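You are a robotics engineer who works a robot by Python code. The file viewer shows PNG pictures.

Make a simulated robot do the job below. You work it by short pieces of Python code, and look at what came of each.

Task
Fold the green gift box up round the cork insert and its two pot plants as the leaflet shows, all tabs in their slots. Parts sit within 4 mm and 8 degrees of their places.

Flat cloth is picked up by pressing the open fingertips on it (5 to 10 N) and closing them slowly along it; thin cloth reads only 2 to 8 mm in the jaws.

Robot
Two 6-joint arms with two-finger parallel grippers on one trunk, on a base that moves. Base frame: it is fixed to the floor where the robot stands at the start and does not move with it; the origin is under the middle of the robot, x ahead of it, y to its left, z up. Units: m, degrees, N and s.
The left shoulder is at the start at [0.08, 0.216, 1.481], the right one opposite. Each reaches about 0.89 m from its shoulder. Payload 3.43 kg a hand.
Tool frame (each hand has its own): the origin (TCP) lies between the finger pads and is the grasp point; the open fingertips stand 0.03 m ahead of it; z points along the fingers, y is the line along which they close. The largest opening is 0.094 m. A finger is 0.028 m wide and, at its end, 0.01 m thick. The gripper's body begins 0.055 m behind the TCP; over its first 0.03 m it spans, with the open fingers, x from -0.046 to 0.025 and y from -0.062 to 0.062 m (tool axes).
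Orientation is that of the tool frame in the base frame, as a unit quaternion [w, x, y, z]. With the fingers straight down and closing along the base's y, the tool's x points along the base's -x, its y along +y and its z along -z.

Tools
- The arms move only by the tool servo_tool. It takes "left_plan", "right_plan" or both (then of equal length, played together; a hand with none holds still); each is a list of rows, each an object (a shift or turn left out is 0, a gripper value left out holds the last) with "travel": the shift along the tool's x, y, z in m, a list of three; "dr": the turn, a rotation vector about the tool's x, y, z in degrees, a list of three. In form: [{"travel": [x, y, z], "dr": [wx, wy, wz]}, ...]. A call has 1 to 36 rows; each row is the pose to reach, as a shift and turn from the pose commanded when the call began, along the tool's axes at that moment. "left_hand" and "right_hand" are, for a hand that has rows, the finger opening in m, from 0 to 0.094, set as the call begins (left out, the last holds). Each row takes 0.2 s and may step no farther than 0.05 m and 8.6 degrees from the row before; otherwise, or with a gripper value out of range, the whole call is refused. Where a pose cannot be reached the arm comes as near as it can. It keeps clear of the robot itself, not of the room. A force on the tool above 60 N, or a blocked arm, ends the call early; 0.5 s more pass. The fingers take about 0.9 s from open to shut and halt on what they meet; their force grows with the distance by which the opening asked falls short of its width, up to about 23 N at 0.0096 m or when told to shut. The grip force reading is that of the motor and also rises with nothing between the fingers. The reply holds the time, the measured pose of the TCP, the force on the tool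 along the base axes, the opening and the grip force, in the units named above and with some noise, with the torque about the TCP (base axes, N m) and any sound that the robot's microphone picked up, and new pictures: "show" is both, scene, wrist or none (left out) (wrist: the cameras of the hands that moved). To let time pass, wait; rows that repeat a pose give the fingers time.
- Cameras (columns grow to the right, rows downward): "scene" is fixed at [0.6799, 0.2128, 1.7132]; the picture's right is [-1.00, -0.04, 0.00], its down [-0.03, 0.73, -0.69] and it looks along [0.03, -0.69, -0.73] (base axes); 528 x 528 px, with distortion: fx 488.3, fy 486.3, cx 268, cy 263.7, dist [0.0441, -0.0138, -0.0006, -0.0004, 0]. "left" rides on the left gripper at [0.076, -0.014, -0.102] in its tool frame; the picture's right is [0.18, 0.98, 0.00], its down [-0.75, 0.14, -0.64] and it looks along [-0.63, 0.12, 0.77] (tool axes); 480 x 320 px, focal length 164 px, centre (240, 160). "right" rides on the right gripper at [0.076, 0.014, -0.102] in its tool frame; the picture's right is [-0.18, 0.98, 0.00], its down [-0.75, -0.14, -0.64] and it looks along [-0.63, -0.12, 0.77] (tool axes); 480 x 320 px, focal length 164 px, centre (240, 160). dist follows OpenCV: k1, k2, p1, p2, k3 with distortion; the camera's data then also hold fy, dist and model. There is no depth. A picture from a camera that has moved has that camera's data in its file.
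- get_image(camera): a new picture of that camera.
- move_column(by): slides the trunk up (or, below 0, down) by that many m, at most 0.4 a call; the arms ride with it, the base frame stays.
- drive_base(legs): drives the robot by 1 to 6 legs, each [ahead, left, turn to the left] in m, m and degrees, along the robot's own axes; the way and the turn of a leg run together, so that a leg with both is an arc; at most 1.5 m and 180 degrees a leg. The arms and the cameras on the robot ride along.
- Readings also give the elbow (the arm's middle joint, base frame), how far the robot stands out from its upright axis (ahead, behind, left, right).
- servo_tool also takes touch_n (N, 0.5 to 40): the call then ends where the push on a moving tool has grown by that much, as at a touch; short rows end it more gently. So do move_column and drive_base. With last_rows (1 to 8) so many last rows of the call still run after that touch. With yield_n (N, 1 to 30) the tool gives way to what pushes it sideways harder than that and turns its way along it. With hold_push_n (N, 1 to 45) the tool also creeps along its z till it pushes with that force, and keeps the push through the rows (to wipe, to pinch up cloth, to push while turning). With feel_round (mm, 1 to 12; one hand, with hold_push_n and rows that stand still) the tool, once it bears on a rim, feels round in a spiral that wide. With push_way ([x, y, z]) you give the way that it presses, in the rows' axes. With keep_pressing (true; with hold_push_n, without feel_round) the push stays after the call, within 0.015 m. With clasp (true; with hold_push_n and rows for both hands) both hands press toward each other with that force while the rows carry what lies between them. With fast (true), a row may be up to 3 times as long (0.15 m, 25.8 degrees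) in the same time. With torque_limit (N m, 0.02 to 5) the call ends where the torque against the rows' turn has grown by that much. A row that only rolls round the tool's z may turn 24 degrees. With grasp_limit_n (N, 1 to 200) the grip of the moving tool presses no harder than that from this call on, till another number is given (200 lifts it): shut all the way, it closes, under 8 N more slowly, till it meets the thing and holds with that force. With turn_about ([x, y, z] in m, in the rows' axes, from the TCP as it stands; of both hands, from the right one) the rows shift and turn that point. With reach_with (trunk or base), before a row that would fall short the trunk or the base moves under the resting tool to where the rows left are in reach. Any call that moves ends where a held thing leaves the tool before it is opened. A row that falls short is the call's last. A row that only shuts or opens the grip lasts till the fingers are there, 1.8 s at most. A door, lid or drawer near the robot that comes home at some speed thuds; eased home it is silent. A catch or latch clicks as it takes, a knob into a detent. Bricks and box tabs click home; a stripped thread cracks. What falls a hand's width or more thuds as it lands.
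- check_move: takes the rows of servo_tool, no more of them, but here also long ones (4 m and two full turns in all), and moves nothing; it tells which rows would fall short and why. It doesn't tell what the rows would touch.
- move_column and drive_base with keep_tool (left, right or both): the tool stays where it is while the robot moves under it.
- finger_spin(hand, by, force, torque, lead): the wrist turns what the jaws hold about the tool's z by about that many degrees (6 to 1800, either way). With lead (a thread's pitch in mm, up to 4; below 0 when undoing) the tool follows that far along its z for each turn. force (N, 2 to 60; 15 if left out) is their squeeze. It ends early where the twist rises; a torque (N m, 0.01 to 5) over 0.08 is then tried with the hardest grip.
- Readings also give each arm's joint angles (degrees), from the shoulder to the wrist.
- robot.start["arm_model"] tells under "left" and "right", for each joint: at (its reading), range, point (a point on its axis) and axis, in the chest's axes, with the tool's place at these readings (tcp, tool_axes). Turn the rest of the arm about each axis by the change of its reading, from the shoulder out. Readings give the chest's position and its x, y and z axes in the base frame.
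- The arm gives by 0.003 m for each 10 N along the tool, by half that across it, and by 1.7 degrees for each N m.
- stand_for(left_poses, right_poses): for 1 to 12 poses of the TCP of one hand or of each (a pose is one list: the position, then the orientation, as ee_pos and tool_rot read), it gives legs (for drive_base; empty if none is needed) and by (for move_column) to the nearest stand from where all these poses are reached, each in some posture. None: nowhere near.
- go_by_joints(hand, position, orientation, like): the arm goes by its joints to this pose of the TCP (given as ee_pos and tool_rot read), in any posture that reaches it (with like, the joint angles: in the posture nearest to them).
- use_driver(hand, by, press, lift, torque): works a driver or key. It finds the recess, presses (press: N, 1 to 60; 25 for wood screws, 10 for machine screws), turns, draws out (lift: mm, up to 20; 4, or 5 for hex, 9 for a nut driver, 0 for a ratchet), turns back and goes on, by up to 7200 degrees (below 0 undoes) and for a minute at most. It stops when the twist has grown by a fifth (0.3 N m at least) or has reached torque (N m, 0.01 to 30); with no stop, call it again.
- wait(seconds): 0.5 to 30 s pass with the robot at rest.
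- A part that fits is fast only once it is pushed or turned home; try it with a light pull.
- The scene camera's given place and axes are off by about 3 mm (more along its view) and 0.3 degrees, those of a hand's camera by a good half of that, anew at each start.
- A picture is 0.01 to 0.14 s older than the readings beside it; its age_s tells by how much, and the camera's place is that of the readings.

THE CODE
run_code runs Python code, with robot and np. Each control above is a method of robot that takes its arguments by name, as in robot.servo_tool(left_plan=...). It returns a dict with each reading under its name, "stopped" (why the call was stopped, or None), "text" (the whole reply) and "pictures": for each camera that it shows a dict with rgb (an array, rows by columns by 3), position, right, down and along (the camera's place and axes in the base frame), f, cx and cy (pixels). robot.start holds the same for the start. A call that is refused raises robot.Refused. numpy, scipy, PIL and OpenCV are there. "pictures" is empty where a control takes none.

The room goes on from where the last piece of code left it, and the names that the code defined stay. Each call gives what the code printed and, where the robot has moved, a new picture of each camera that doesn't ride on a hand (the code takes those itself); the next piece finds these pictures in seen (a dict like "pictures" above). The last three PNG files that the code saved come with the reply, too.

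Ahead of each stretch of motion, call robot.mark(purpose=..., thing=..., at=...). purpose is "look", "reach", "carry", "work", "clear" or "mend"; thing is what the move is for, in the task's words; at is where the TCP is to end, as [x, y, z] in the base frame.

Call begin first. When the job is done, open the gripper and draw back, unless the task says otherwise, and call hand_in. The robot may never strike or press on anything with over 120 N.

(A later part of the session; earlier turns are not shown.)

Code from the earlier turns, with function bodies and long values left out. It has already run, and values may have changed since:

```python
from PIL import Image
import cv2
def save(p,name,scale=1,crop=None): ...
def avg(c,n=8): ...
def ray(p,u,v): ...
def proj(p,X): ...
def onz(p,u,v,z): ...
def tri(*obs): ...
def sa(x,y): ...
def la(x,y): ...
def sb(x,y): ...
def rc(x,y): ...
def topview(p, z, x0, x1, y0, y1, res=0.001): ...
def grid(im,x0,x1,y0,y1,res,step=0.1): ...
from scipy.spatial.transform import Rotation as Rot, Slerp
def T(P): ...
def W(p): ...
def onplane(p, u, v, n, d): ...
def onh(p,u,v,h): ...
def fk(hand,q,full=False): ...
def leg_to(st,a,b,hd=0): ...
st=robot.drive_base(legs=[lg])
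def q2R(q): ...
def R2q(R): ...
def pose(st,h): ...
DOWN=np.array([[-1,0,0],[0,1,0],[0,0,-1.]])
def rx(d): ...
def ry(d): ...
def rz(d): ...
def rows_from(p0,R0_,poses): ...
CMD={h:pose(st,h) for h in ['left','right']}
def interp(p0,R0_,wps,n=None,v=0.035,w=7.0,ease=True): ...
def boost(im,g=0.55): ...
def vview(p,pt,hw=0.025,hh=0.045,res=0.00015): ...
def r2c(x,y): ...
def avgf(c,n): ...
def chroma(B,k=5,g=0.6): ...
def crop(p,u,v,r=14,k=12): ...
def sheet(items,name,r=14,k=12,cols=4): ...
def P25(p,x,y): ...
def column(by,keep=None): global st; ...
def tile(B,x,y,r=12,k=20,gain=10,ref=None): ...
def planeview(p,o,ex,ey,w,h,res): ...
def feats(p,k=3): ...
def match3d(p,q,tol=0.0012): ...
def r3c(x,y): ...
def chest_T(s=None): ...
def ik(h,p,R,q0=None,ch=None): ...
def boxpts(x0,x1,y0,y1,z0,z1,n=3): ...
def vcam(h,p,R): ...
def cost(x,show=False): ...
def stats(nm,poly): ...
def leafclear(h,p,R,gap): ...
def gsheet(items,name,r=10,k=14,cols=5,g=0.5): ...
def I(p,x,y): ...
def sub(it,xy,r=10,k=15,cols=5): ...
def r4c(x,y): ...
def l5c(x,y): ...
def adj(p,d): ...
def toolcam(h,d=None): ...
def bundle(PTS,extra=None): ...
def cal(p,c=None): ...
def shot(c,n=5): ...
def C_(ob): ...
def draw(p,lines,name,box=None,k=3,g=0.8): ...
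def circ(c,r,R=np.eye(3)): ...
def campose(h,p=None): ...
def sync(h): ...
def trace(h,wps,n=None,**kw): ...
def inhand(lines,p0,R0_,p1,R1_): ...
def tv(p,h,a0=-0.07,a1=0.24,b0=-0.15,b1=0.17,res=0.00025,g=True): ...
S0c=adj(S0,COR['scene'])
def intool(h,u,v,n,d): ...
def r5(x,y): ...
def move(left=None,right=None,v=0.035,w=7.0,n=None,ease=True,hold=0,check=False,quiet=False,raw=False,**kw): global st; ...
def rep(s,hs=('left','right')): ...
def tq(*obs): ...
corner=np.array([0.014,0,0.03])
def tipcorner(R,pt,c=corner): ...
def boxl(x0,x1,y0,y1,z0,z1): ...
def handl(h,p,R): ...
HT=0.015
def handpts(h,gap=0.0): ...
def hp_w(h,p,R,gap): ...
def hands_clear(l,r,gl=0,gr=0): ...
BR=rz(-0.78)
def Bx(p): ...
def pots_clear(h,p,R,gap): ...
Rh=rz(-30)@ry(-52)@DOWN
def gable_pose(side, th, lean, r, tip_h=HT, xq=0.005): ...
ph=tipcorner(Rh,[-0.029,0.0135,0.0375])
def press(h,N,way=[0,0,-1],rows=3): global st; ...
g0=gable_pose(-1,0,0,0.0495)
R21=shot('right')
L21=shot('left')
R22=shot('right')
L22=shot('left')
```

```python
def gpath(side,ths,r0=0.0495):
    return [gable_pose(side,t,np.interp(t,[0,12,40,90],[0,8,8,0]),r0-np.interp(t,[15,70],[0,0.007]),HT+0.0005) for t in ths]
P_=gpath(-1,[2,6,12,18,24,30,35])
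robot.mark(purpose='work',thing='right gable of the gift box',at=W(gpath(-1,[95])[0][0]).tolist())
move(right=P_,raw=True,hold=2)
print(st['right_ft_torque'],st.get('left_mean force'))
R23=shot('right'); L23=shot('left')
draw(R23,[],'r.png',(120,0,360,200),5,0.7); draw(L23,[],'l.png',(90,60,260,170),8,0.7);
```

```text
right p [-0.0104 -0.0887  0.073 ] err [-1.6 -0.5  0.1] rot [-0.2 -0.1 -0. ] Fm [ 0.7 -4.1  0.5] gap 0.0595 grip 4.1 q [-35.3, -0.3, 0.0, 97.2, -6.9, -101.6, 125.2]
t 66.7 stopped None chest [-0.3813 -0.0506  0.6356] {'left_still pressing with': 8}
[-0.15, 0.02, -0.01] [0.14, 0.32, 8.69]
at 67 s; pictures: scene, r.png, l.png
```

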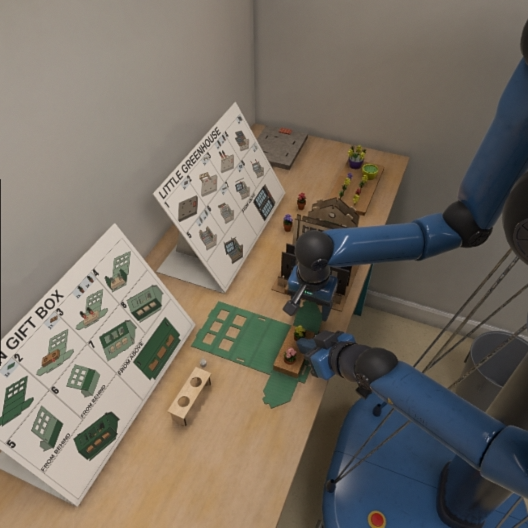

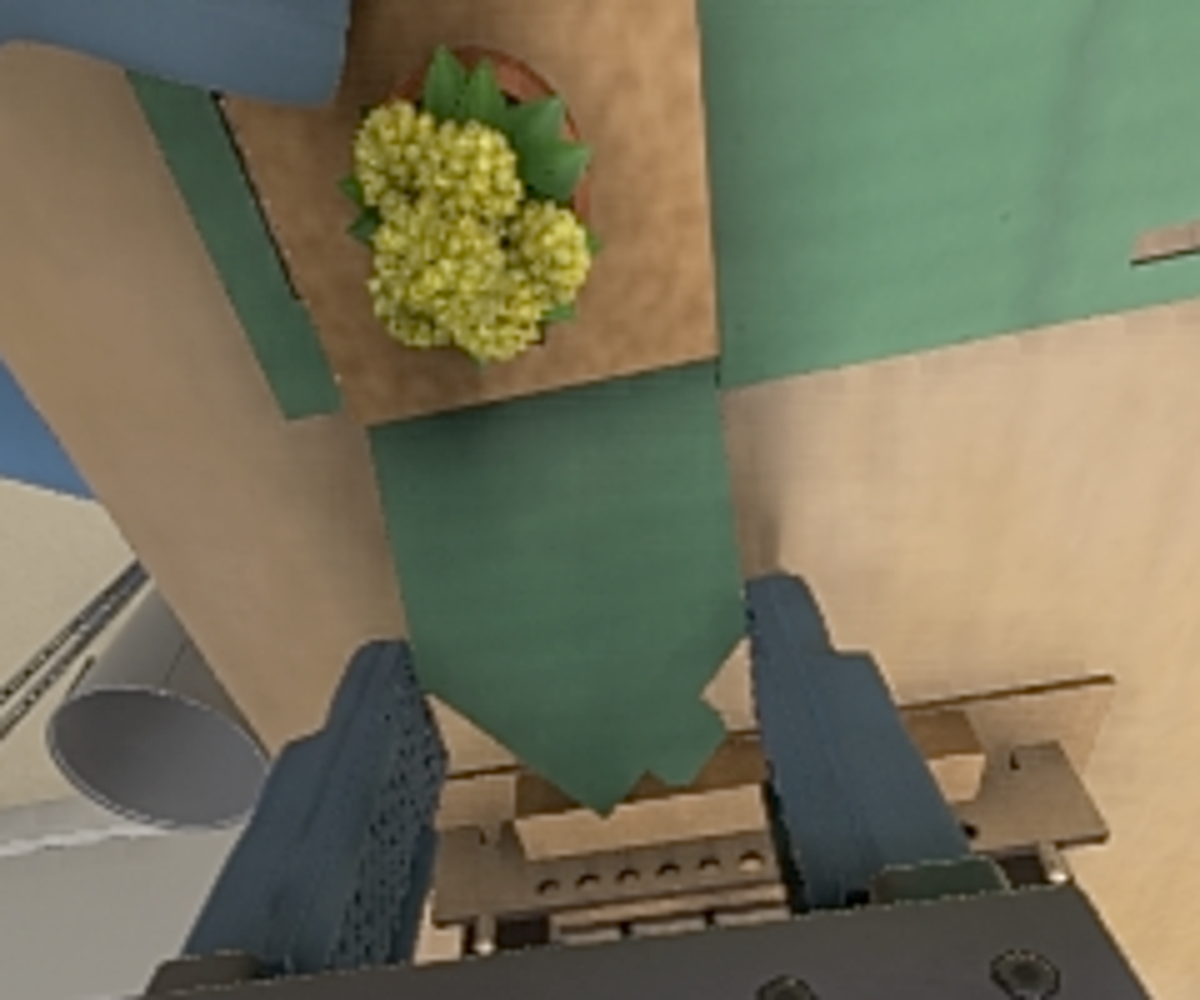

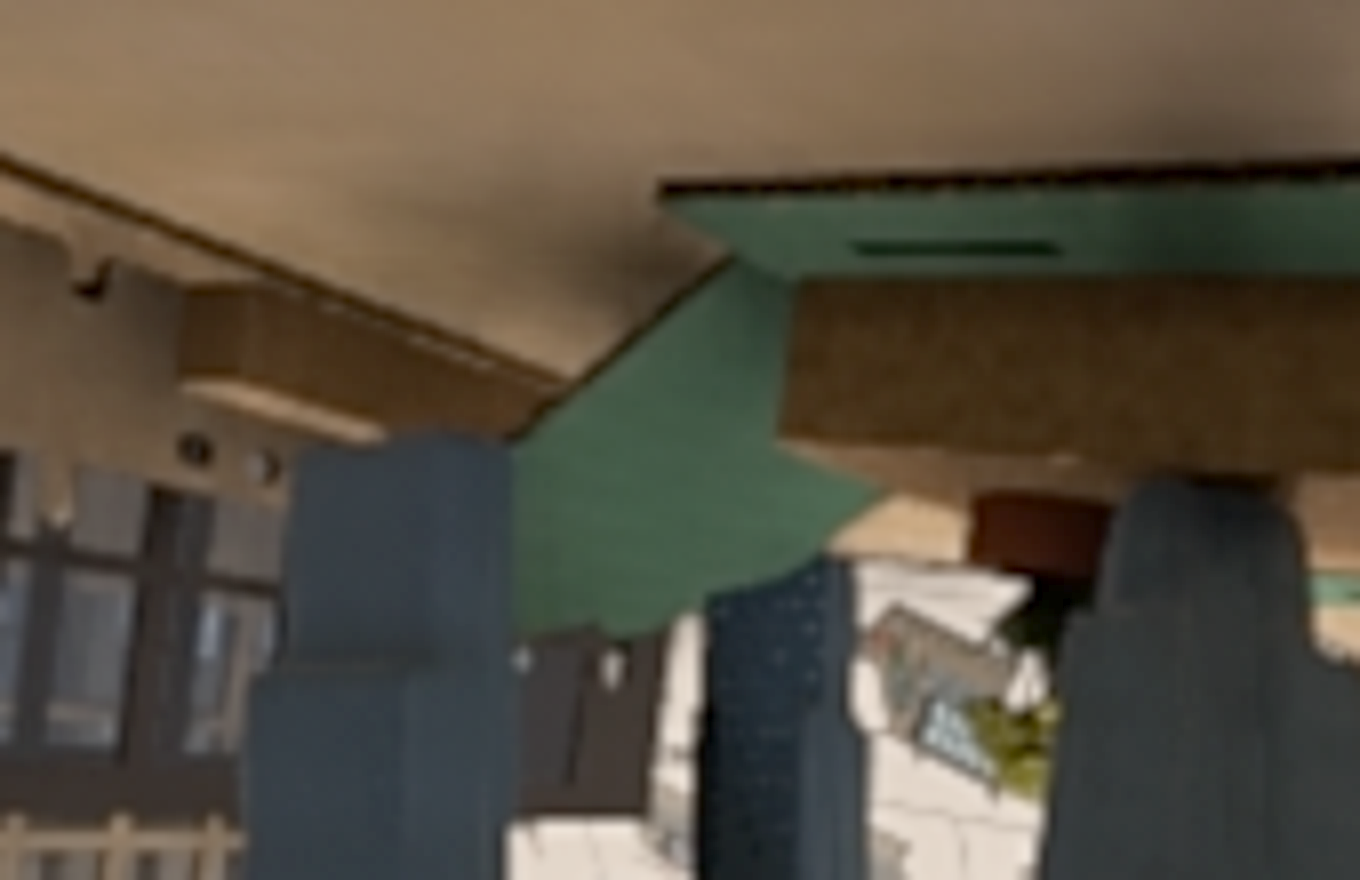

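```python
for xy,y in [((428,692),-0.03),((748,637),0.03),((410,641),-0.03),((746,581),0.03),((445,745),-0.03)]:
    print(intool('right',120+xy[0]/5-.5,xy[1]/5-.5,[0,1,0],y))
GAB=[(-.03,0),(-.03,.0495),(0,.0785),(0.0085,.0703),(.0125,.0745),(0.018,0.073),(.023,.066),(.0205,.0585),(.03,.0495),(.03,0)]
def gable_l(side,th,off=0.0):
    t=np.radians(th); return [Bx([a,side*(0.06+r*np.cos(t)+off*np.sin(t)),0.017+r*np.sin(t)-off*np.cos(t)]) for a,r in GAB]
def floor_l(): return [Bx([a,b,0.017]) for a,b in [(-.03,.06),(-.044,.06),(-.044,-.06),(-.03,-.06)]]
a=draw(R23,[gable_l(-1,33),floor_l()],None,(170,60,300,180),6,0.7); b=draw(L23,[gable_l(-1,33),floor_l()],None,(110,50,240,170),6,0.7)
Image.fromarray(np.hstack([a,b])).save('a.png')
draw(R23,[],'b.png',(190,110,280,170),14,0.5);
```

```text
[ 0.0025 -0.03    0.0293]
[0.0019 0.03   0.0315]
[ 0.0131 -0.03    0.0299]
[0.0148 0.03   0.0275]
[-0.0088 -0.03    0.0278]
at 67 s; pictures: a.png, b.png
```

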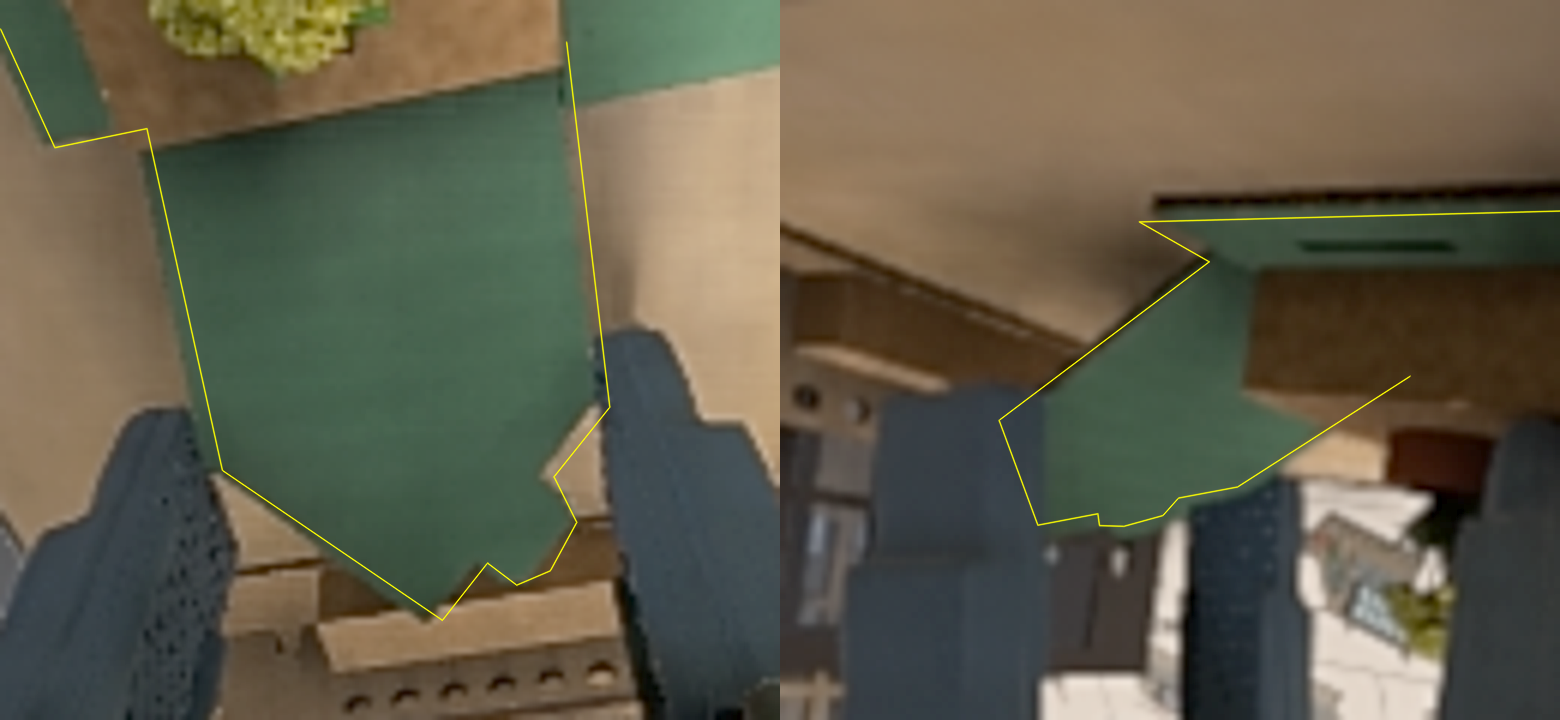

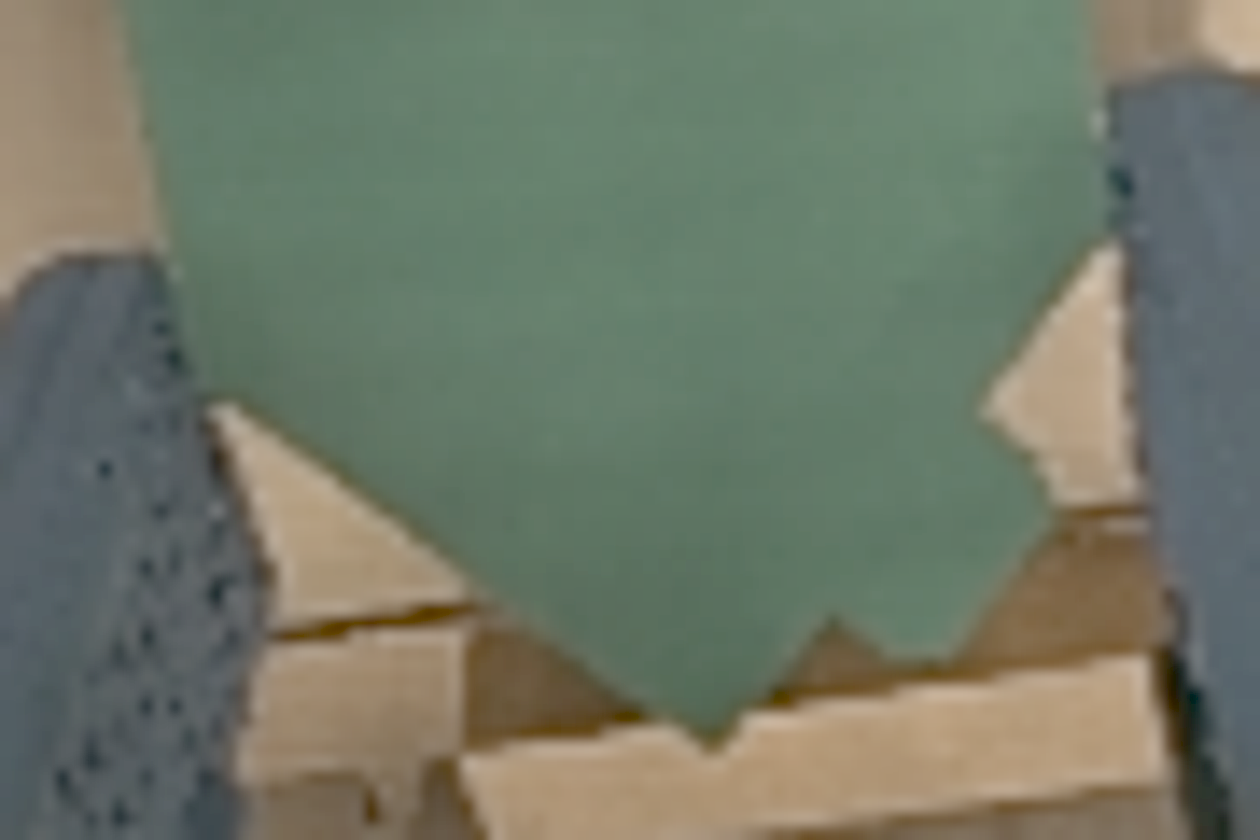

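```python
CMD['right']=(CMD['right'][0]+[-0.0005,0,0],CMD['right'][1])
P_=gpath(-1,[39,45,52,59,66,73,80,87,94,100])
print(min(hands_clear(campose('left'),g,0,0.06) for g in P_))
move(right=P_,raw=True,hold=2)
print(st['right_ft_torque'],st.get('left_mean force'))
R24=shot('right'); L24=shot('left')
a=draw(R24,[gable_l(-1,100),floor_l()],None,(160,40,310,190),5,0.7); b=draw(L24,[gable_l(-1,100),floor_l()],None,(110,50,260,200),5,0.7)
Image.fromarray(np.hstack([a,b])).save('a.png')
```

```text
0.029902189436650763
right p [-0.0084 -0.0475  0.0882] err [-0.1 -1.   0.8] rot [ 0.  -0.1  0.2] Fm [ 1.3 -1.1  2.3] gap 0.0595 grip 4.4 q [-36.7, 1.1, 0.0, 98.8, -0.1, -99.8, 127.5]
t 69.2 stopped None chest [-0.3811 -0.05    0.6356] {'left_still pressing with': 8}
[-0.09, -0.07, 0.03] [-0.41, 0.19, 7.48]
at 69 s; pictures: scene, a.png
```

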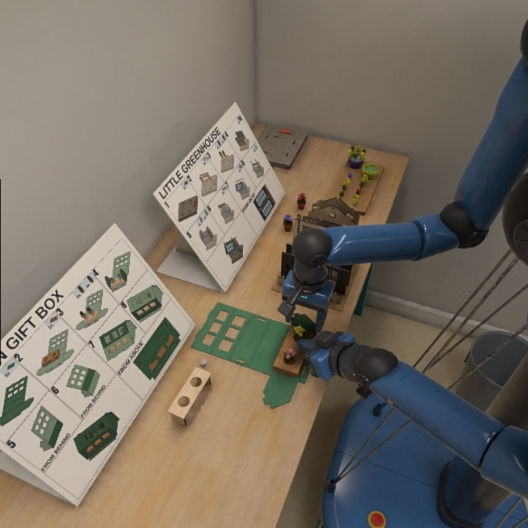

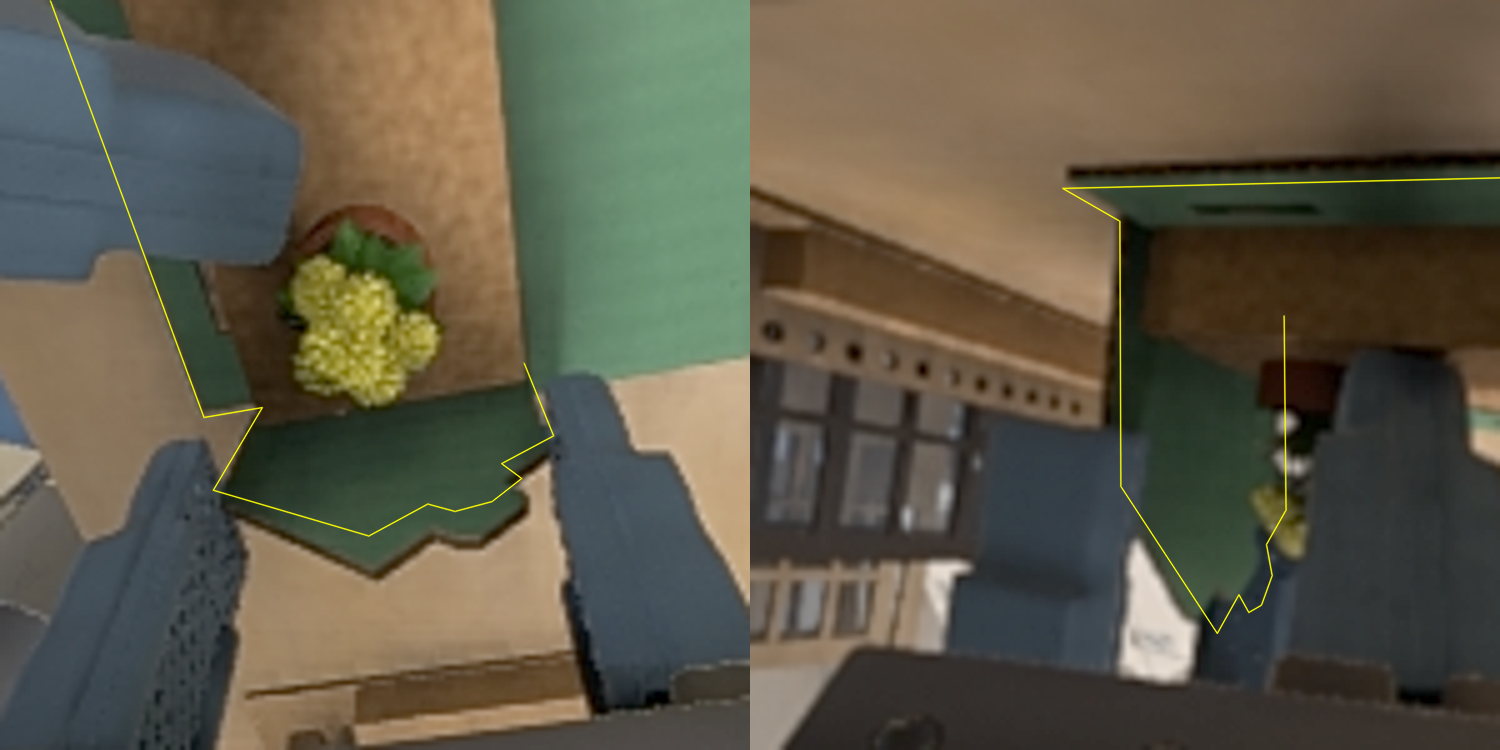

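```python
def gang(p,side,u,v):
    ths=np.arange(0,130,0.25); d=[np.linalg.norm(proj(p,W(gable_l(side,t)[2]))[0]-[u,v]) for t in ths]; i=int(np.argmin(d)); return ths[i],round(d[i],1)
print('held',gang(R24,-1,160+376/5-.5,40+571/5-.5))
move(right=[CMD['right']],n=1,hold=3,right_hand=0.068)
R25=shot('right'); L25=shot('left')
a=draw(R25,[gable_l(-1,90),floor_l()],None,(160,40,310,190),5,0.7); b=draw(L25,[gable_l(-1,90),floor_l()],None,(110,50,260,200),5,0.7)
Image.fromarray(np.hstack([a,b])).save('a.png')
```

```text
held (np.float64(95.75), np.float64(0.1))
right p [-0.0098 -0.0471  0.0867] err [-1.5 -0.7 -0.7] rot [ 0.1 -0.2  0.3] Fm [ 0.5 -0.2  0.7] gap 0.0683 grip 0.1 q [-36.7, 1.0, 0.0, 98.7, -0.1, -99.6, 127.5]
t 70.4 stopped None chest [-0.3801 -0.0486  0.6371] {'left_still pressing with': 8}
at 70 s; pictures: scene, a.png
```

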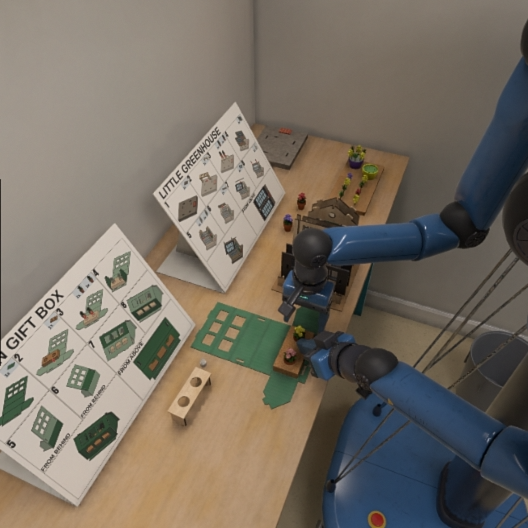

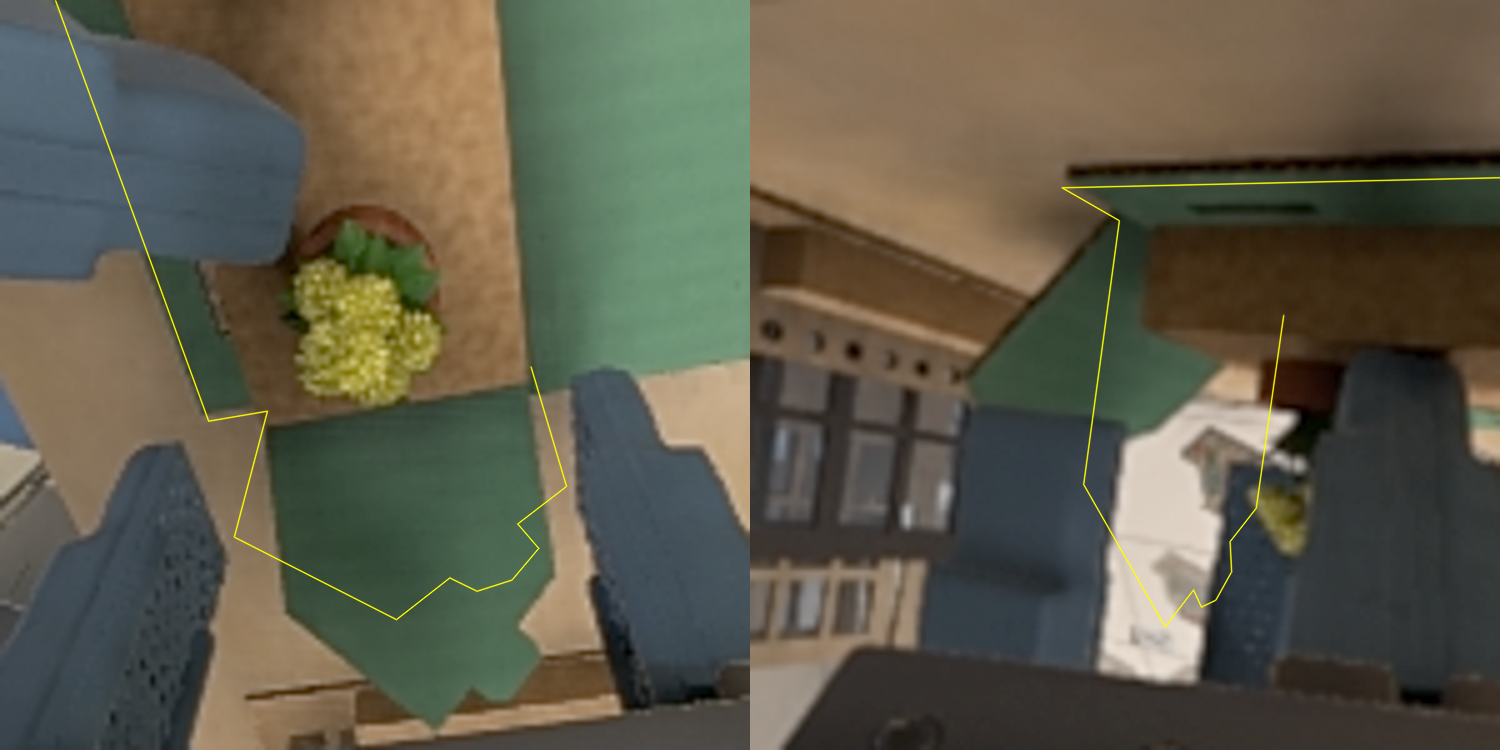

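```python
print('free',gang(R25,-1,160+437/5-.5,40+727/5-.5))
S25=shot('scene',10)
def shift(p,q,h,box):
    A=cv2.cvtColor(tv(p,h,*box,res=0.0005,g=False),cv2.COLOR_RGB2GRAY).astype(np.float32); B=cv2.cvtColor(tv(q,h,*box,res=0.0005,g=False),cv2.COLOR_RGB2GRAY).astype(np.float32)
    M=np.eye(2,3,dtype=np.float32); _,M=cv2.findTransformECC(A,B,M,cv2.MOTION_TRANSLATION); return -M[1,2]*.5,-M[0,2]*.5
print('far end shift mm (a,b)',shift(S0c,S25,0.017,(0.12,0.222,-0.07,0.09)),'left gable',shift(S0c,S25,0.017,(-0.03,0.04,0.10,0.165)),'bench',shift(S0c,S25,0.017,(0.11,0.19,0.13,0.26)))
def rpinch(th,T_=85,back=0.0,rlow=0.022,ain=-0.008,off=0.0):
    R=ry(-T_)@DOWN; p=np.array([ain-back,-0.001+off,rlow])-R@corner
    Q=rx(90-th); return Bx(np.array([0,-0.06,0.017])+Q@p),BR@Q@R
def cpinch(th,tilt,r=0.120):
    R=BR@ry(-tilt)@DOWN; t=np.radians(th)
    return Bx([0.0305+r*np.cos(t),0.0593,0.016+r*np.sin(t)])-R@np.array([-0.0135,0,0.029]),R
def lside(yaw,tilt,roll,A,gap):
    R=BR@rz(yaw)@ry(-tilt)@DOWN@rz(roll)
    cs=np.array([[x,-gap/2-t,0.03] for x in (-.014,.014) for t in (0,0.009)])@R.T
    c=cs[np.argmin(cs@BR[:,1])]
    return Bx(A)-c,R
def lgable(th,lean,r,tip_h=HT):
    R=BR@rx(lean)@rz(-90)@DOWN; t=np.radians(th); Q=Bx([0,0.060+r*np.cos(t),tip_h+0.001+r*np.sin(t)])
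    return Q-R@np.array([-0.005,0,0.029]),R
KR={'pre':rpinch(55,back=0.04),'in':rpinch(55),'up':rpinch(90)}
KL={'hold':(ph,Rh),'g0':lgable(0,0,.0495),'g90':lgable(100,0,.042),'c0':cpinch(0,-15),'c45':cpinch(45,10),'c90':cpinch(92,35),
 's0':lside(-95,52,0,[0.0,0.105,0.055],.094),'s1':lside(-95,52,0,[0.0,0.062,0.06],.094),'s2':lside(-90,58,-55,[-0.018,0.062,0.055],.045)}
print(KL['s2'][1])
def evalstand(a,b,hd,z):
    ch=(np.array([a,b,z]),rz(hd)); cp,cR=chest_T(); print('--- stand',a,b,hd,z)
    for h,K in (('right',KR),('left',KL)):
        q=st[h+'_joint angles']; eq=[]
        for k,(p,R) in K.items():
            q,e,pts=ik(h,p,R,q,ch); print(h,k,np.round(q),'e%.1f'%e,np.round(pts[3],3))
            eq.append((cp+cR@ch[1].T@(p-ch[0]),cR@ch[1].T@R))
        print(robot.check_move(**{h+'_plan':rows_from(*CMD[h],eq)})['text'])
evalstand(-0.38,-0.049,0,0.636)
evalstand(-0.47,0.03,-12,0.58)
```

```text
free (np.float64(63.75), np.float64(1.4))
far end shift mm (a,b) (np.float32(-0.36709765), np.float32(1.978092)) left gable (np.float32(-0.63440585), np.float32(1.1338534)) bench (np.float32(0.011951298), np.float32(-0.010451674))
[[-0.8149  0.5794 -0.0115]
 [ 0.3151  0.4262 -0.848 ]
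 [-0.4864 -0.6947 -0.5299]]
--- stand -0.38 -0.049 0 0.636
right pre [-87. -14.   0.  69. -90. -83. 160.] e0.0 [-0.303 -0.316  0.276]
right in [-75. -13.   0.  68. -97. -73. 160.] e0.0 [-0.312 -0.309  0.275]
right up [-77. -10.   0.  68. -92. -77. 122.] e0.0 [-0.306 -0.29   0.273]
right hand would fall short: row 1, 2, 3 (row 1: the arm would meet the robot's body; short by 0.048 m and 54.0 degrees; no clear posture reaches the last pose from here; it does with the base -0.071 m ahead and 0.071 to the left; it does with the tool turned by [9.0, 19.0, 21.0] degrees about the base axes; with reach_with the robot looks for a place from which the rows are in reach)
left hold [-29. -32.   0. 108.   2. -23.  -3.] e0.0 [-0.443  0.245  0.31 ]
left g0 [ -8.  -9.   0. 102.   0. -93. -83.] e0.0 [-0.322  0.17   0.273]
left g90 [ -18.   -7.    0.  107.    0. -100.  -72.] e0.0 [-0.309  0.17   0.272]
left c0 [-11.  26.   0.  56.   3. -97.  11.] e0.0 [-0.112  0.129  0.327]
left c45 [-15.   2.   0. 104.  -3. -97.  14.] e0.0 [-0.249  0.153  0.276]
left c90 [-28. -25.   0. 127. -16. -71.  29.] e0.0 [-0.406  0.224  0.292]
left s0 [  21.    7.    0.   73.   47. -104. -115.] e0.0 [-0.226  0.195  0.281]
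left s1 [  15.    4.    0.   77.   49. -100. -110.] e0.0 [-0.239  0.183  0.277]
left s2 [  23.   -3.    0.   78.   52. -101.  -62.] e0.0 [-0.286  0.173  0.272]
left hand would fall short: row 3, 4, 5 (row 3: the arm would meet the other arm; short by 0.017 m and 0.0 degrees; another posture of the arm reaches the last pose; with reach_with the robot looks for a place from which the rows are in reach)
--- stand -0.47 0.03 -12 0.58
right pre [ -51.  -19.    0.   85. -113.  -41.  158.] e0.0 [-0.503 -0.251  0.226]
right in [ -44.  -15.    0.   82. -118.  -35.  161.] e0.0 [-0.485 -0.228  0.22 ]
right up [ -51.  -13.    0.   82. -106.  -41.  115.] e0.0 [-0.471 -0.225  0.219]
every row is in reach
left hold [-25. -24.   0. 113.  -8. -38.  11.] e0.0 [-0.437  0.291  0.233]
left g0 [  -4.    0.    0.  102.    0. -102.  -75.] e0.0 [-0.311  0.214  0.218]
left g90 [ -13.    4.    0.  105.    0. -109.  -66.] e0.0 [-0.29   0.199  0.221]
left c0 [ -4.  37.   0.  47.   4. -99.  16.] e0.0 [-0.109  0.155  0.314]
left c45 [  -9.   14.    0.   99.   -4. -104.   19.] e0.0 [-0.231  0.18   0.238]
left c90 [-23. -11.   0. 127. -19. -85.  30.] e0.0 [-0.375  0.244  0.217]
left s0 [  23.   10.    0.   80.   51. -103. -101.] e0.0 [-0.251  0.243  0.229]
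left s1 [ 17.   9.   0.  82.  52. -99. -96.] e0.0 [-0.257  0.233  0.227]
left s2 [ 23.  -2.   0.  87.  57. -97. -46.] e0.0 [-0.322  0.229  0.217]
every row is in reach
at 70 s; pictures: scene
```

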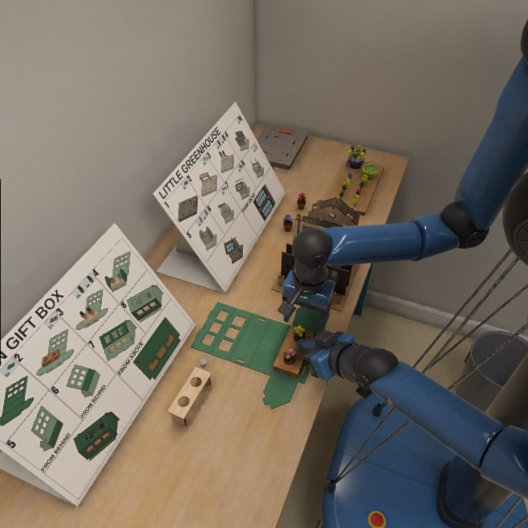

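```python
BO=np.array([-0.0078,0.0123,0.0]); BR=rz(-0.55)
a=draw(R25,[gable_l(-1,43),floor_l()],None,(160,40,310,190),5,0.7); b=draw(L25,[gable_l(-1,43),floor_l()],None,(110,50,260,200),5,0.7)
Image.fromarray(np.hstack([a,b])).save('a.png')
CMD['left']=(CMD['left'][0]+[0.0004,-0.002,-0.002],CMD['left'][1])
Lw=[(CMD['left'][0]+[-0.005,0.003,0.015],Rh),([0.0,0.12,0.15],rz(-55)@ry(-30)@DOWN)]
Rw=[(CMD['right'][0]+[0,0,0.04],CMD['right'][1]),([0.03,-0.07,0.165],rz(-55)@ry(-25)@DOWN)]
n=9; Ll=interp(*CMD['left'],Lw,n); Rr=interp(*CMD['right'],Rw,n)
print([round(float(hands_clear(l,r,0.0,0.07)),3) for l,r in zip(Ll,Rr)],[float(pots_clear('left',*l,0).min()) for l in Ll]); move(Ll,Rr,raw=True,check=True)
```

```text
[0.032, 0.046, 0.059, 0.046, 0.035, 0.026, 0.025, 0.036, 0.041] [0.0067, 0.0028, 0.0, 0.0028, 0.0119, 0.0253, 0.041, 0.0569, 0.0647]
None every row is in reach
at 70 s; pictures: scene, a.png
```

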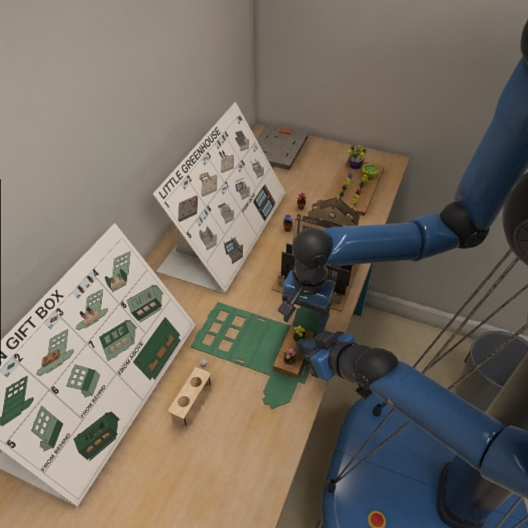

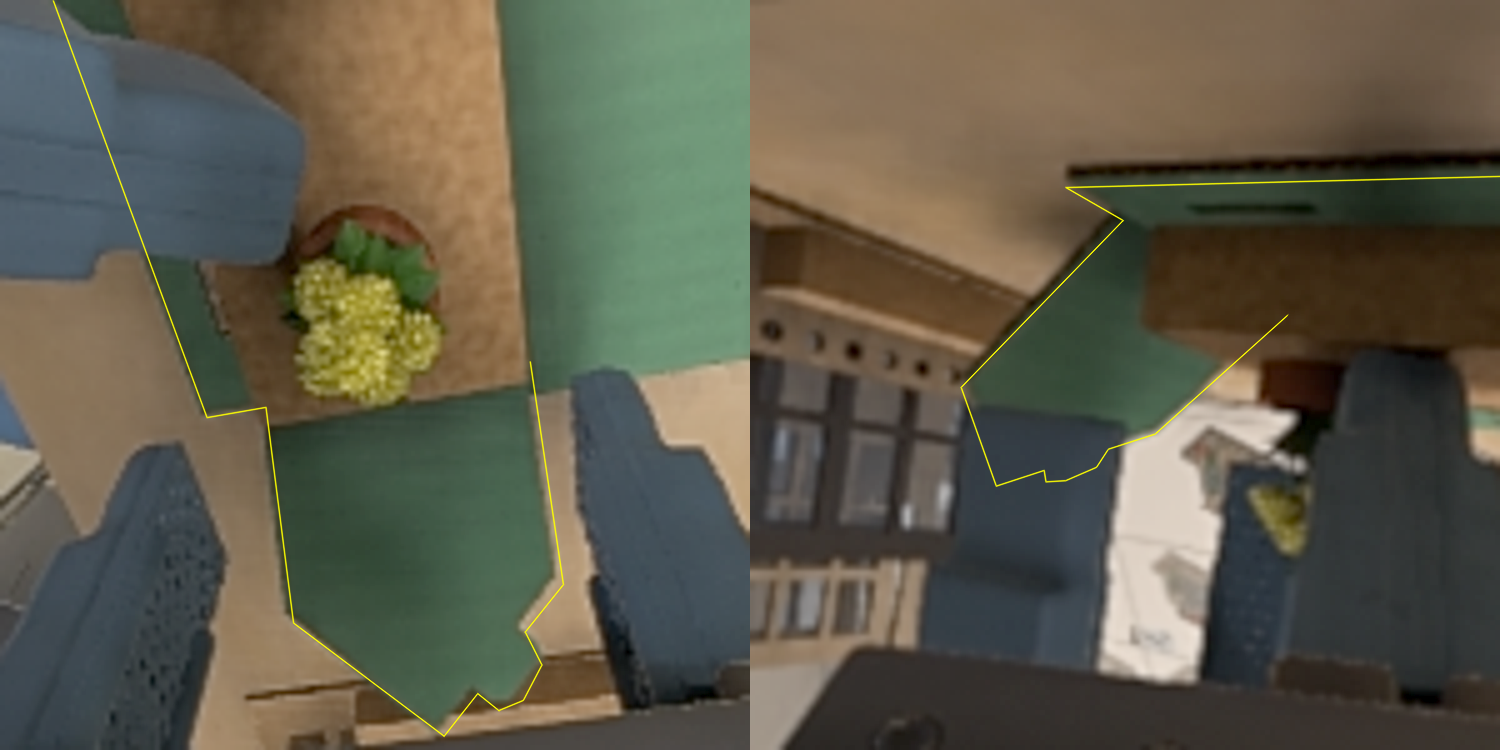

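```python
Lw=[(CMD['left'][0]+[-0.008,0.004,0.015],Rh),(CMD['left'][0]+[-0.012,0.02,0.06],Rh),([0.06,0.14,0.155],rz(-60)@ry(-20)@DOWN)]
n=11; Ll=interp(*CMD['left'],Lw,n); Rr=interp(*CMD['right'],Rw,n)
cl=[round(float(hands_clear(l,r,0.0,0.07)),3) for l,r in zip(Ll,Rr)]; pcs=[float(pots_clear('left',*l,0).min()) for l in Ll]; print(cl,pcs)
if min(cl)>0.015 and min(pcs)>0.004 and move(Ll,Rr,raw=True,check=True):
    robot.mark(purpose='clear',thing='gift box',at=W(Lw[-1][0]).tolist())
    move(Ll,Rr,raw=True)
    robot.mark(purpose='reach',thing='gables of the gift box',at=W(KL['g0'][0]).tolist())
    st=robot.drive_base(legs=[leg_to(st,-0.47,0.03,-12)])
    for h in CMD: CMD[h]=campose(h)
    column(-0.055)
    print(st['robot x, y, heading'])
    R26=shot('right'); L26=shot('left')
    draw(L26,[gable_l(-1,43),gable_l(1,0),floor_l()],'l.png',None,2.5); draw(R26,[gable_l(-1,43),gable_l(1,0),floor_l()],'r.png',None,2.5)
```

```text
[0.032, 0.041, 0.054, 0.04, 0.026, 0.015, 0.016, 0.023, 0.033, 0.053, 0.064] [0.0096, 0.0125, 0.0228, 0.0225, 0.0247, 0.0304, 0.0427, 0.059, 0.0763, 0.0934, 0.1017]
at 70 s; pictures: none, as the robot has not moved
```

```python
Rw=[(CMD['right'][0]+[0,-0.008,0.04],CMD['right'][1]),([0.03,-0.085,0.165],rz(-55)@ry(-25)@DOWN)]
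n=11; Ll=[CMD['left']]*2+interp(*CMD['left'],Lw,n-2); Rr=interp(*CMD['right'],Rw,n-2); Rr+=[Rr[-1]]*2
cl=[round(float(hands_clear(l,r,0.0,0.07)),3) for l,r in zip(Ll,Rr)]; pcs=[float(pots_clear('left',*l,0).min()) for l in Ll]; print(cl,pcs)
if min(cl)>0.015 and min(pcs)>0.004 and move(Ll,Rr,raw=True,check=True):
    robot.mark(purpose='clear',thing='gift box',at=W(Lw[-1][0]).tolist())
    move(Ll,Rr,raw=True)
    robot.mark(purpose='reach',thing='gables of the gift box',at=W(KL['g0'][0]).tolist())
    st=robot.drive_base(legs=[leg_to(st,-0.47,0.03,-12)])
    for h in CMD: CMD[h]=campose(h)
    column(-0.055)
    print(st['robot x, y, heading'])
    R26=shot('right'); L26=shot('left')
    draw(L26,[gable_l(-1,43),gable_l(1,0),floor_l()],'l.png',None,2.5); draw(R26,[gable_l(-1,43),gable_l(1,0),floor_l()],'r.png',None,2.5)
```

```text
[0.034, 0.045, 0.056, 0.06, 0.041, 0.024, 0.021, 0.032, 0.046, 0.066, 0.077] [0.0027, 0.0027, 0.0113, 0.0163, 0.0218, 0.0244, 0.0316, 0.0485, 0.0698, 0.0913, 0.1017]
at 70 s; pictures: none, as the robot has not moved
```

```python
if move(Ll,Rr,raw=True,check=True):
    robot.mark(purpose='clear',thing='gift box',at=W(Lw[-1][0]).tolist())
    move(Ll,Rr,raw=True)
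    robot.mark(purpose='reach',thing='gables of the gift box',at=W(KL['g0'][0]).tolist())
    st=robot.drive_base(legs=[leg_to(st,-0.47,0.03,-12)])
    for h in CMD: CMD[h]=campose(h)
    column(-0.05)
    print(st['robot x, y, heading'])
    R26=shot('right'); L26=shot('left')
    draw(L26,[gable_l(-1,43),gable_l(1,0),floor_l()],'l.png',None,2.5); draw(R26,[gable_l(-1,43),gable_l(1,0),floor_l()],'r.png',None,2.5)
```

```text
None every row is in reach
left p [0.0593 0.1422 0.1509] err [-0.7  2.2 -4.1] rot [0.3 0.2 0.1] F [-0.4 -0.8  1. ] gap 0.0 grip 0.1 q [5.7, -3.3, 0.0, 113.0, 18.3, -100.8, -60.9]
right p [ 0.0294 -0.0834  0.1659] err [-0.6  1.6  0.9] rot [ 0.1 -0.2  0.2] F [-0.6  0.1 -0.1] gap 0.0683 grip 0.1 q [-41.7, 4.2, 0.0, 105.7, -26.7, -110.7, 87.4]
t 73.1 stopped None chest [-0.38   -0.0484  0.6359] {}
left p [-0.0016  0.1266  0.1022] err [0.4 0.1 0.1] rot [-0.  0.  0.] F [ 0.2 -0.2  0.4] gap 0.0 grip 0.0 q [5.7, -3.3, 0.0, 113.1, 18.5, -100.9, -60.7]
right p [-0.0764 -0.0898  0.1153] err [ 1.8 -2.  -0.5] rot [ 0.1  0.2 -0. ] F [-0.2 -0.2 -1.1] gap 0.0683 grip 0.0 q [-41.7, 4.3, 0.0, 105.6, -26.7, -110.6, 87.4]
t 76.2 stopped None chest [-0.4715  0.0323  0.5857] {}
[0.2086, -0.1984, -31.3]
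at 76 s; pictures: scene, l.png, r.png
```

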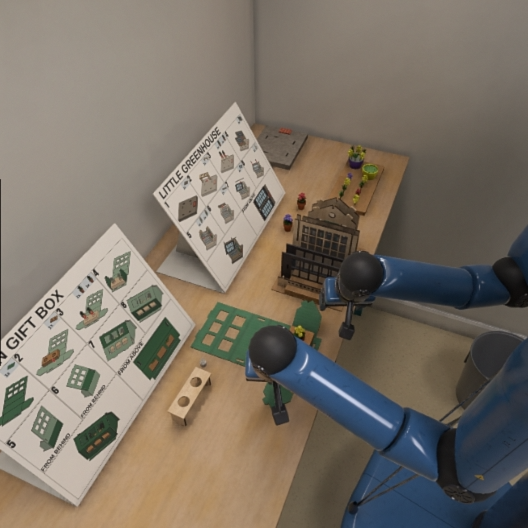

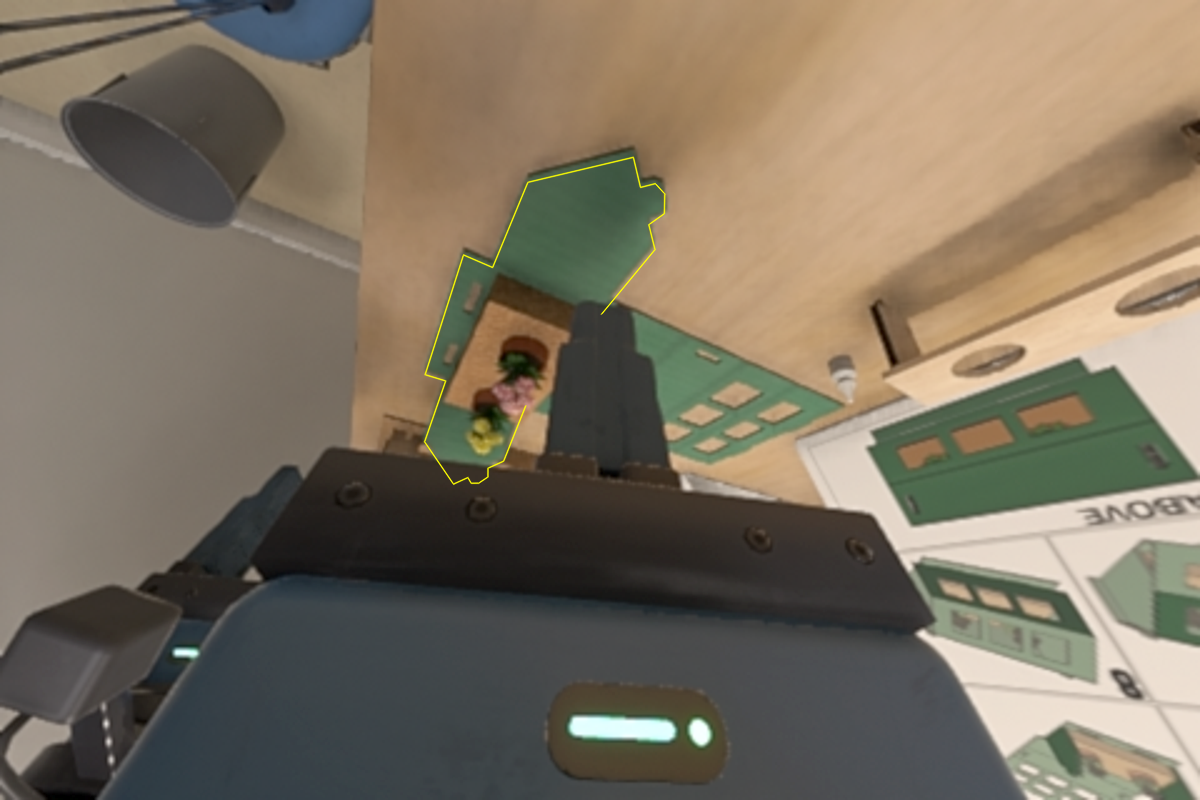

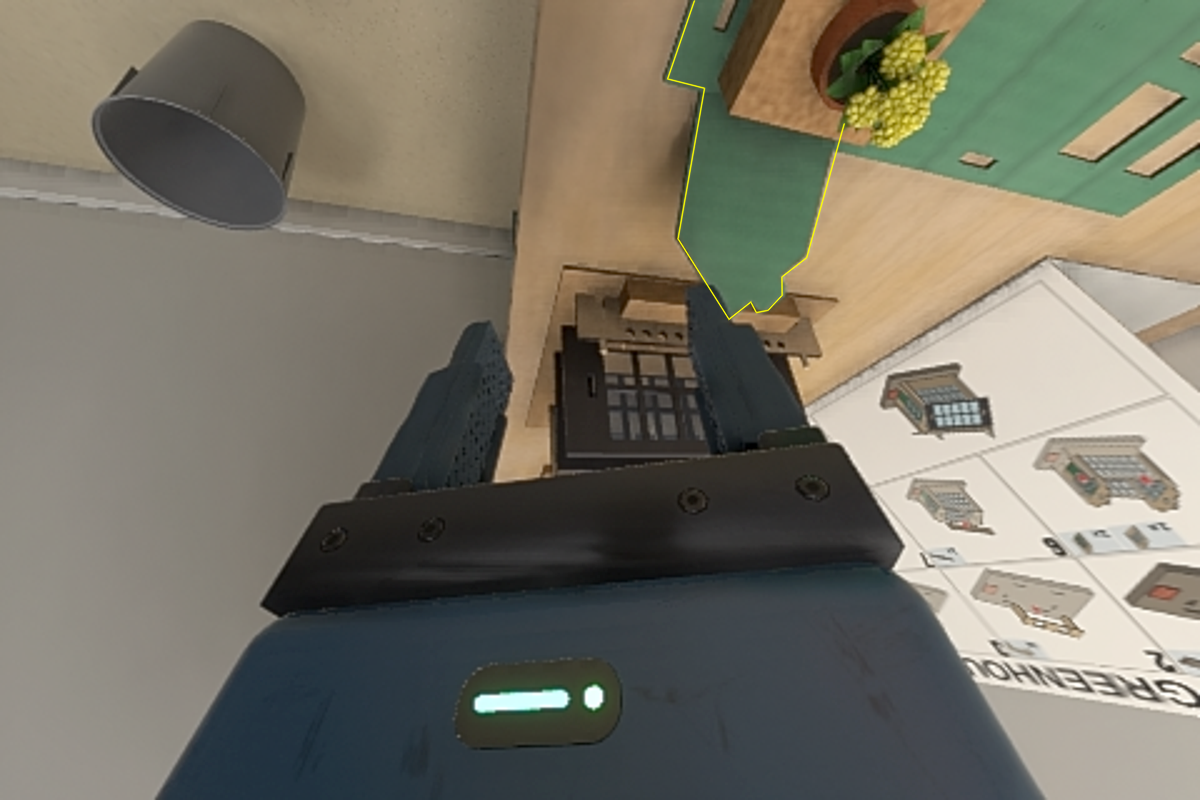

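```python
BO=np.array([-0.0082,0.0128,0.0])
def table_clear(h,p,R,gap):
    A,r=hp_w(h,p,R,gap); da=np.maximum(0,-0.100-A[:,0]); dz=A[:,2]-HT
    return round(float((np.where(dz>0,np.hypot(da,dz),np.where(da>0,da,dz))-r).min()),4)
def rack_clear(h,p,R,gap):
    A,r=hp_w(h,p,R,gap); out=[]
    for lo,hi in [([-0.07,-0.38,0],[0.105,-0.186,0.108]),([-0.072,-0.38,0],[0.11,-0.138,0.019]),([-0.065,-0.38,0],[0.10,-0.145,0.045])]:
        d=np.maximum(0,np.maximum(np.array(lo)-A,A-np.array(hi))); out.append((np.linalg.norm(d,axis=1)-r).min())
    return round(float(min(out)),4)
rpre=rpinch(62,75,back=0.04,rlow=0.035,off=-0.016); rin=rpinch(62,75,rlow=0.035,off=-0.016)
lg0=lgable(0,0,0.0495)
Rw=[(rpre[0]+[-0.01,0,0.02],Slerp([0,1],Rot.from_matrix([CMD['right'][1],rpre[1]]))(0.75).as_matrix()),rpre]
Lw=[(lg0[0]+[0,0,0.025],lg0[1]),(lg0[0]+[0,0,0.007],lg0[1])]
n=interp(*CMD['right'],Rw); Rr=interp(*CMD['right'],Rw,n)
print([(table_clear('right',*r,0.03),rack_clear('right',*r,0.03)) for r in Rr+[rin]]); trace('right',Rw)
if move(Lw,Rw,check=True):
    robot.mark(purpose='reach',thing='gables of the gift box',at=W(rin[0]).tolist())
    move(Lw,Rw,left_hand=0.072,right_hand=0.028)
    R27=shot('right'); L27=shot('left')
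    Image.fromarray(tv(L27,0.017,a0=-0.07,a1=0.05,b0=-0.03,b1=0.17,res=0.0002)).save('c.png'); draw(R27,[gable_l(-1,43),gable_l(1,0),floor_l()],'r.png',(120,0,400,200),4.5)
```

```text
[(0.0644, 0.057), (0.0583, 0.0523), (0.0526, 0.0474), (0.0473, 0.043), (0.0424, 0.0392), (0.038, 0.0363), (0.034, 0.0343), (0.0304, 0.0331), (0.0265, 0.0323), (0.0209, 0.0316), (0.0157, 0.0287), (0.0132, 0.0272), (0.0108, 0.0265)]
[-0.079 -0.088  0.114] [ -43.    2.    0.  107.  -28. -108.   87.] e0.0 elb [-0.393 -0.168  0.225] wr [-0.125 -0.009  0.297]
[-0.081 -0.088  0.109] [ -44.   -1.    0.  110.  -30. -101.   87.] e0.0 elb [-0.413 -0.18   0.223] wr [-0.149 -0.012  0.287]
[-0.082 -0.088  0.105] [-46.  -5.   0. 111. -32. -94.  86.] e0.0 elb [-0.434 -0.192  0.222] wr [-0.172 -0.016  0.274]
[-0.084 -0.088  0.1  ] [-47.  -9.   0. 112. -35. -86.  87.] e0.0 elb [-0.453 -0.206  0.222] wr [-0.194 -0.022  0.26 ]
[-0.086 -0.088  0.096] [-48. -12.   0. 113. -38. -78.  88.] e0.0 elb [-0.471 -0.22   0.224] wr [-0.215 -0.03   0.244]
[-0.088 -0.088  0.091] [-49. -16.   0. 112. -41. -70.  90.] e0.0 elb [-0.488 -0.233  0.227] wr [-0.233 -0.04   0.227]
[-0.089 -0.088  0.087] [-49. -19.   0. 111. -45. -61.  92.] e0.0 elb [-0.503 -0.245  0.231] wr [-0.25  -0.05   0.208]
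[-0.091 -0.088  0.082] [-49. -21.   0. 110. -51. -52.  95.] e0.0 elb [-0.515 -0.255  0.235] wr [-0.265 -0.062  0.188]
[-0.092 -0.088  0.077] [-48. -23.   0. 107. -58. -43. 101.] e0.0 elb [-0.526 -0.26   0.239] wr [-0.275 -0.075  0.167]
[-0.088 -0.088  0.07 ] [-46. -24.   0. 103. -69. -34. 108.] e0.0 elb [-0.532 -0.259  0.24 ] wr [-0.279 -0.089  0.143]
[-0.084 -0.088  0.062] [-42. -24.   0.  98. -87. -25. 123.] e0.0 elb [-0.536 -0.253  0.24 ] wr [-0.281 -0.104  0.118]
[-0.083 -0.088  0.059] [ -40.  -24.    0.   96. -100.  -21.  135.] e0.0 elb [-0.537 -0.248  0.239] wr [-0.281 -0.111  0.106]
12 every row is in reach
left p [-0.0051  0.1271  0.0518] err [ 2.  -0.2 -0.2] rot [0.2 0.1 0. ] F [0.1 0.3 0.3] gap 0.0718 grip 0.1 q [-4.5, 0.2, 0.0, 102.1, -0.1, -102.4, -74.1]
right p [-0.0823 -0.0892  0.0576] err [ 0.2 -1.3 -1.1] rot [-0.1  0.3  0.1] F [ 0.1 -0.3  0.1] gap 0.0286 grip 0.2 q [-40.1, -23.8, 0.0, 95.6, -99.7, -21.3, 134.4]
t 79.1 stopped None chest [-0.4712  0.0319  0.5857] {}
at 79 s; pictures: scene, c.png, r.png
```

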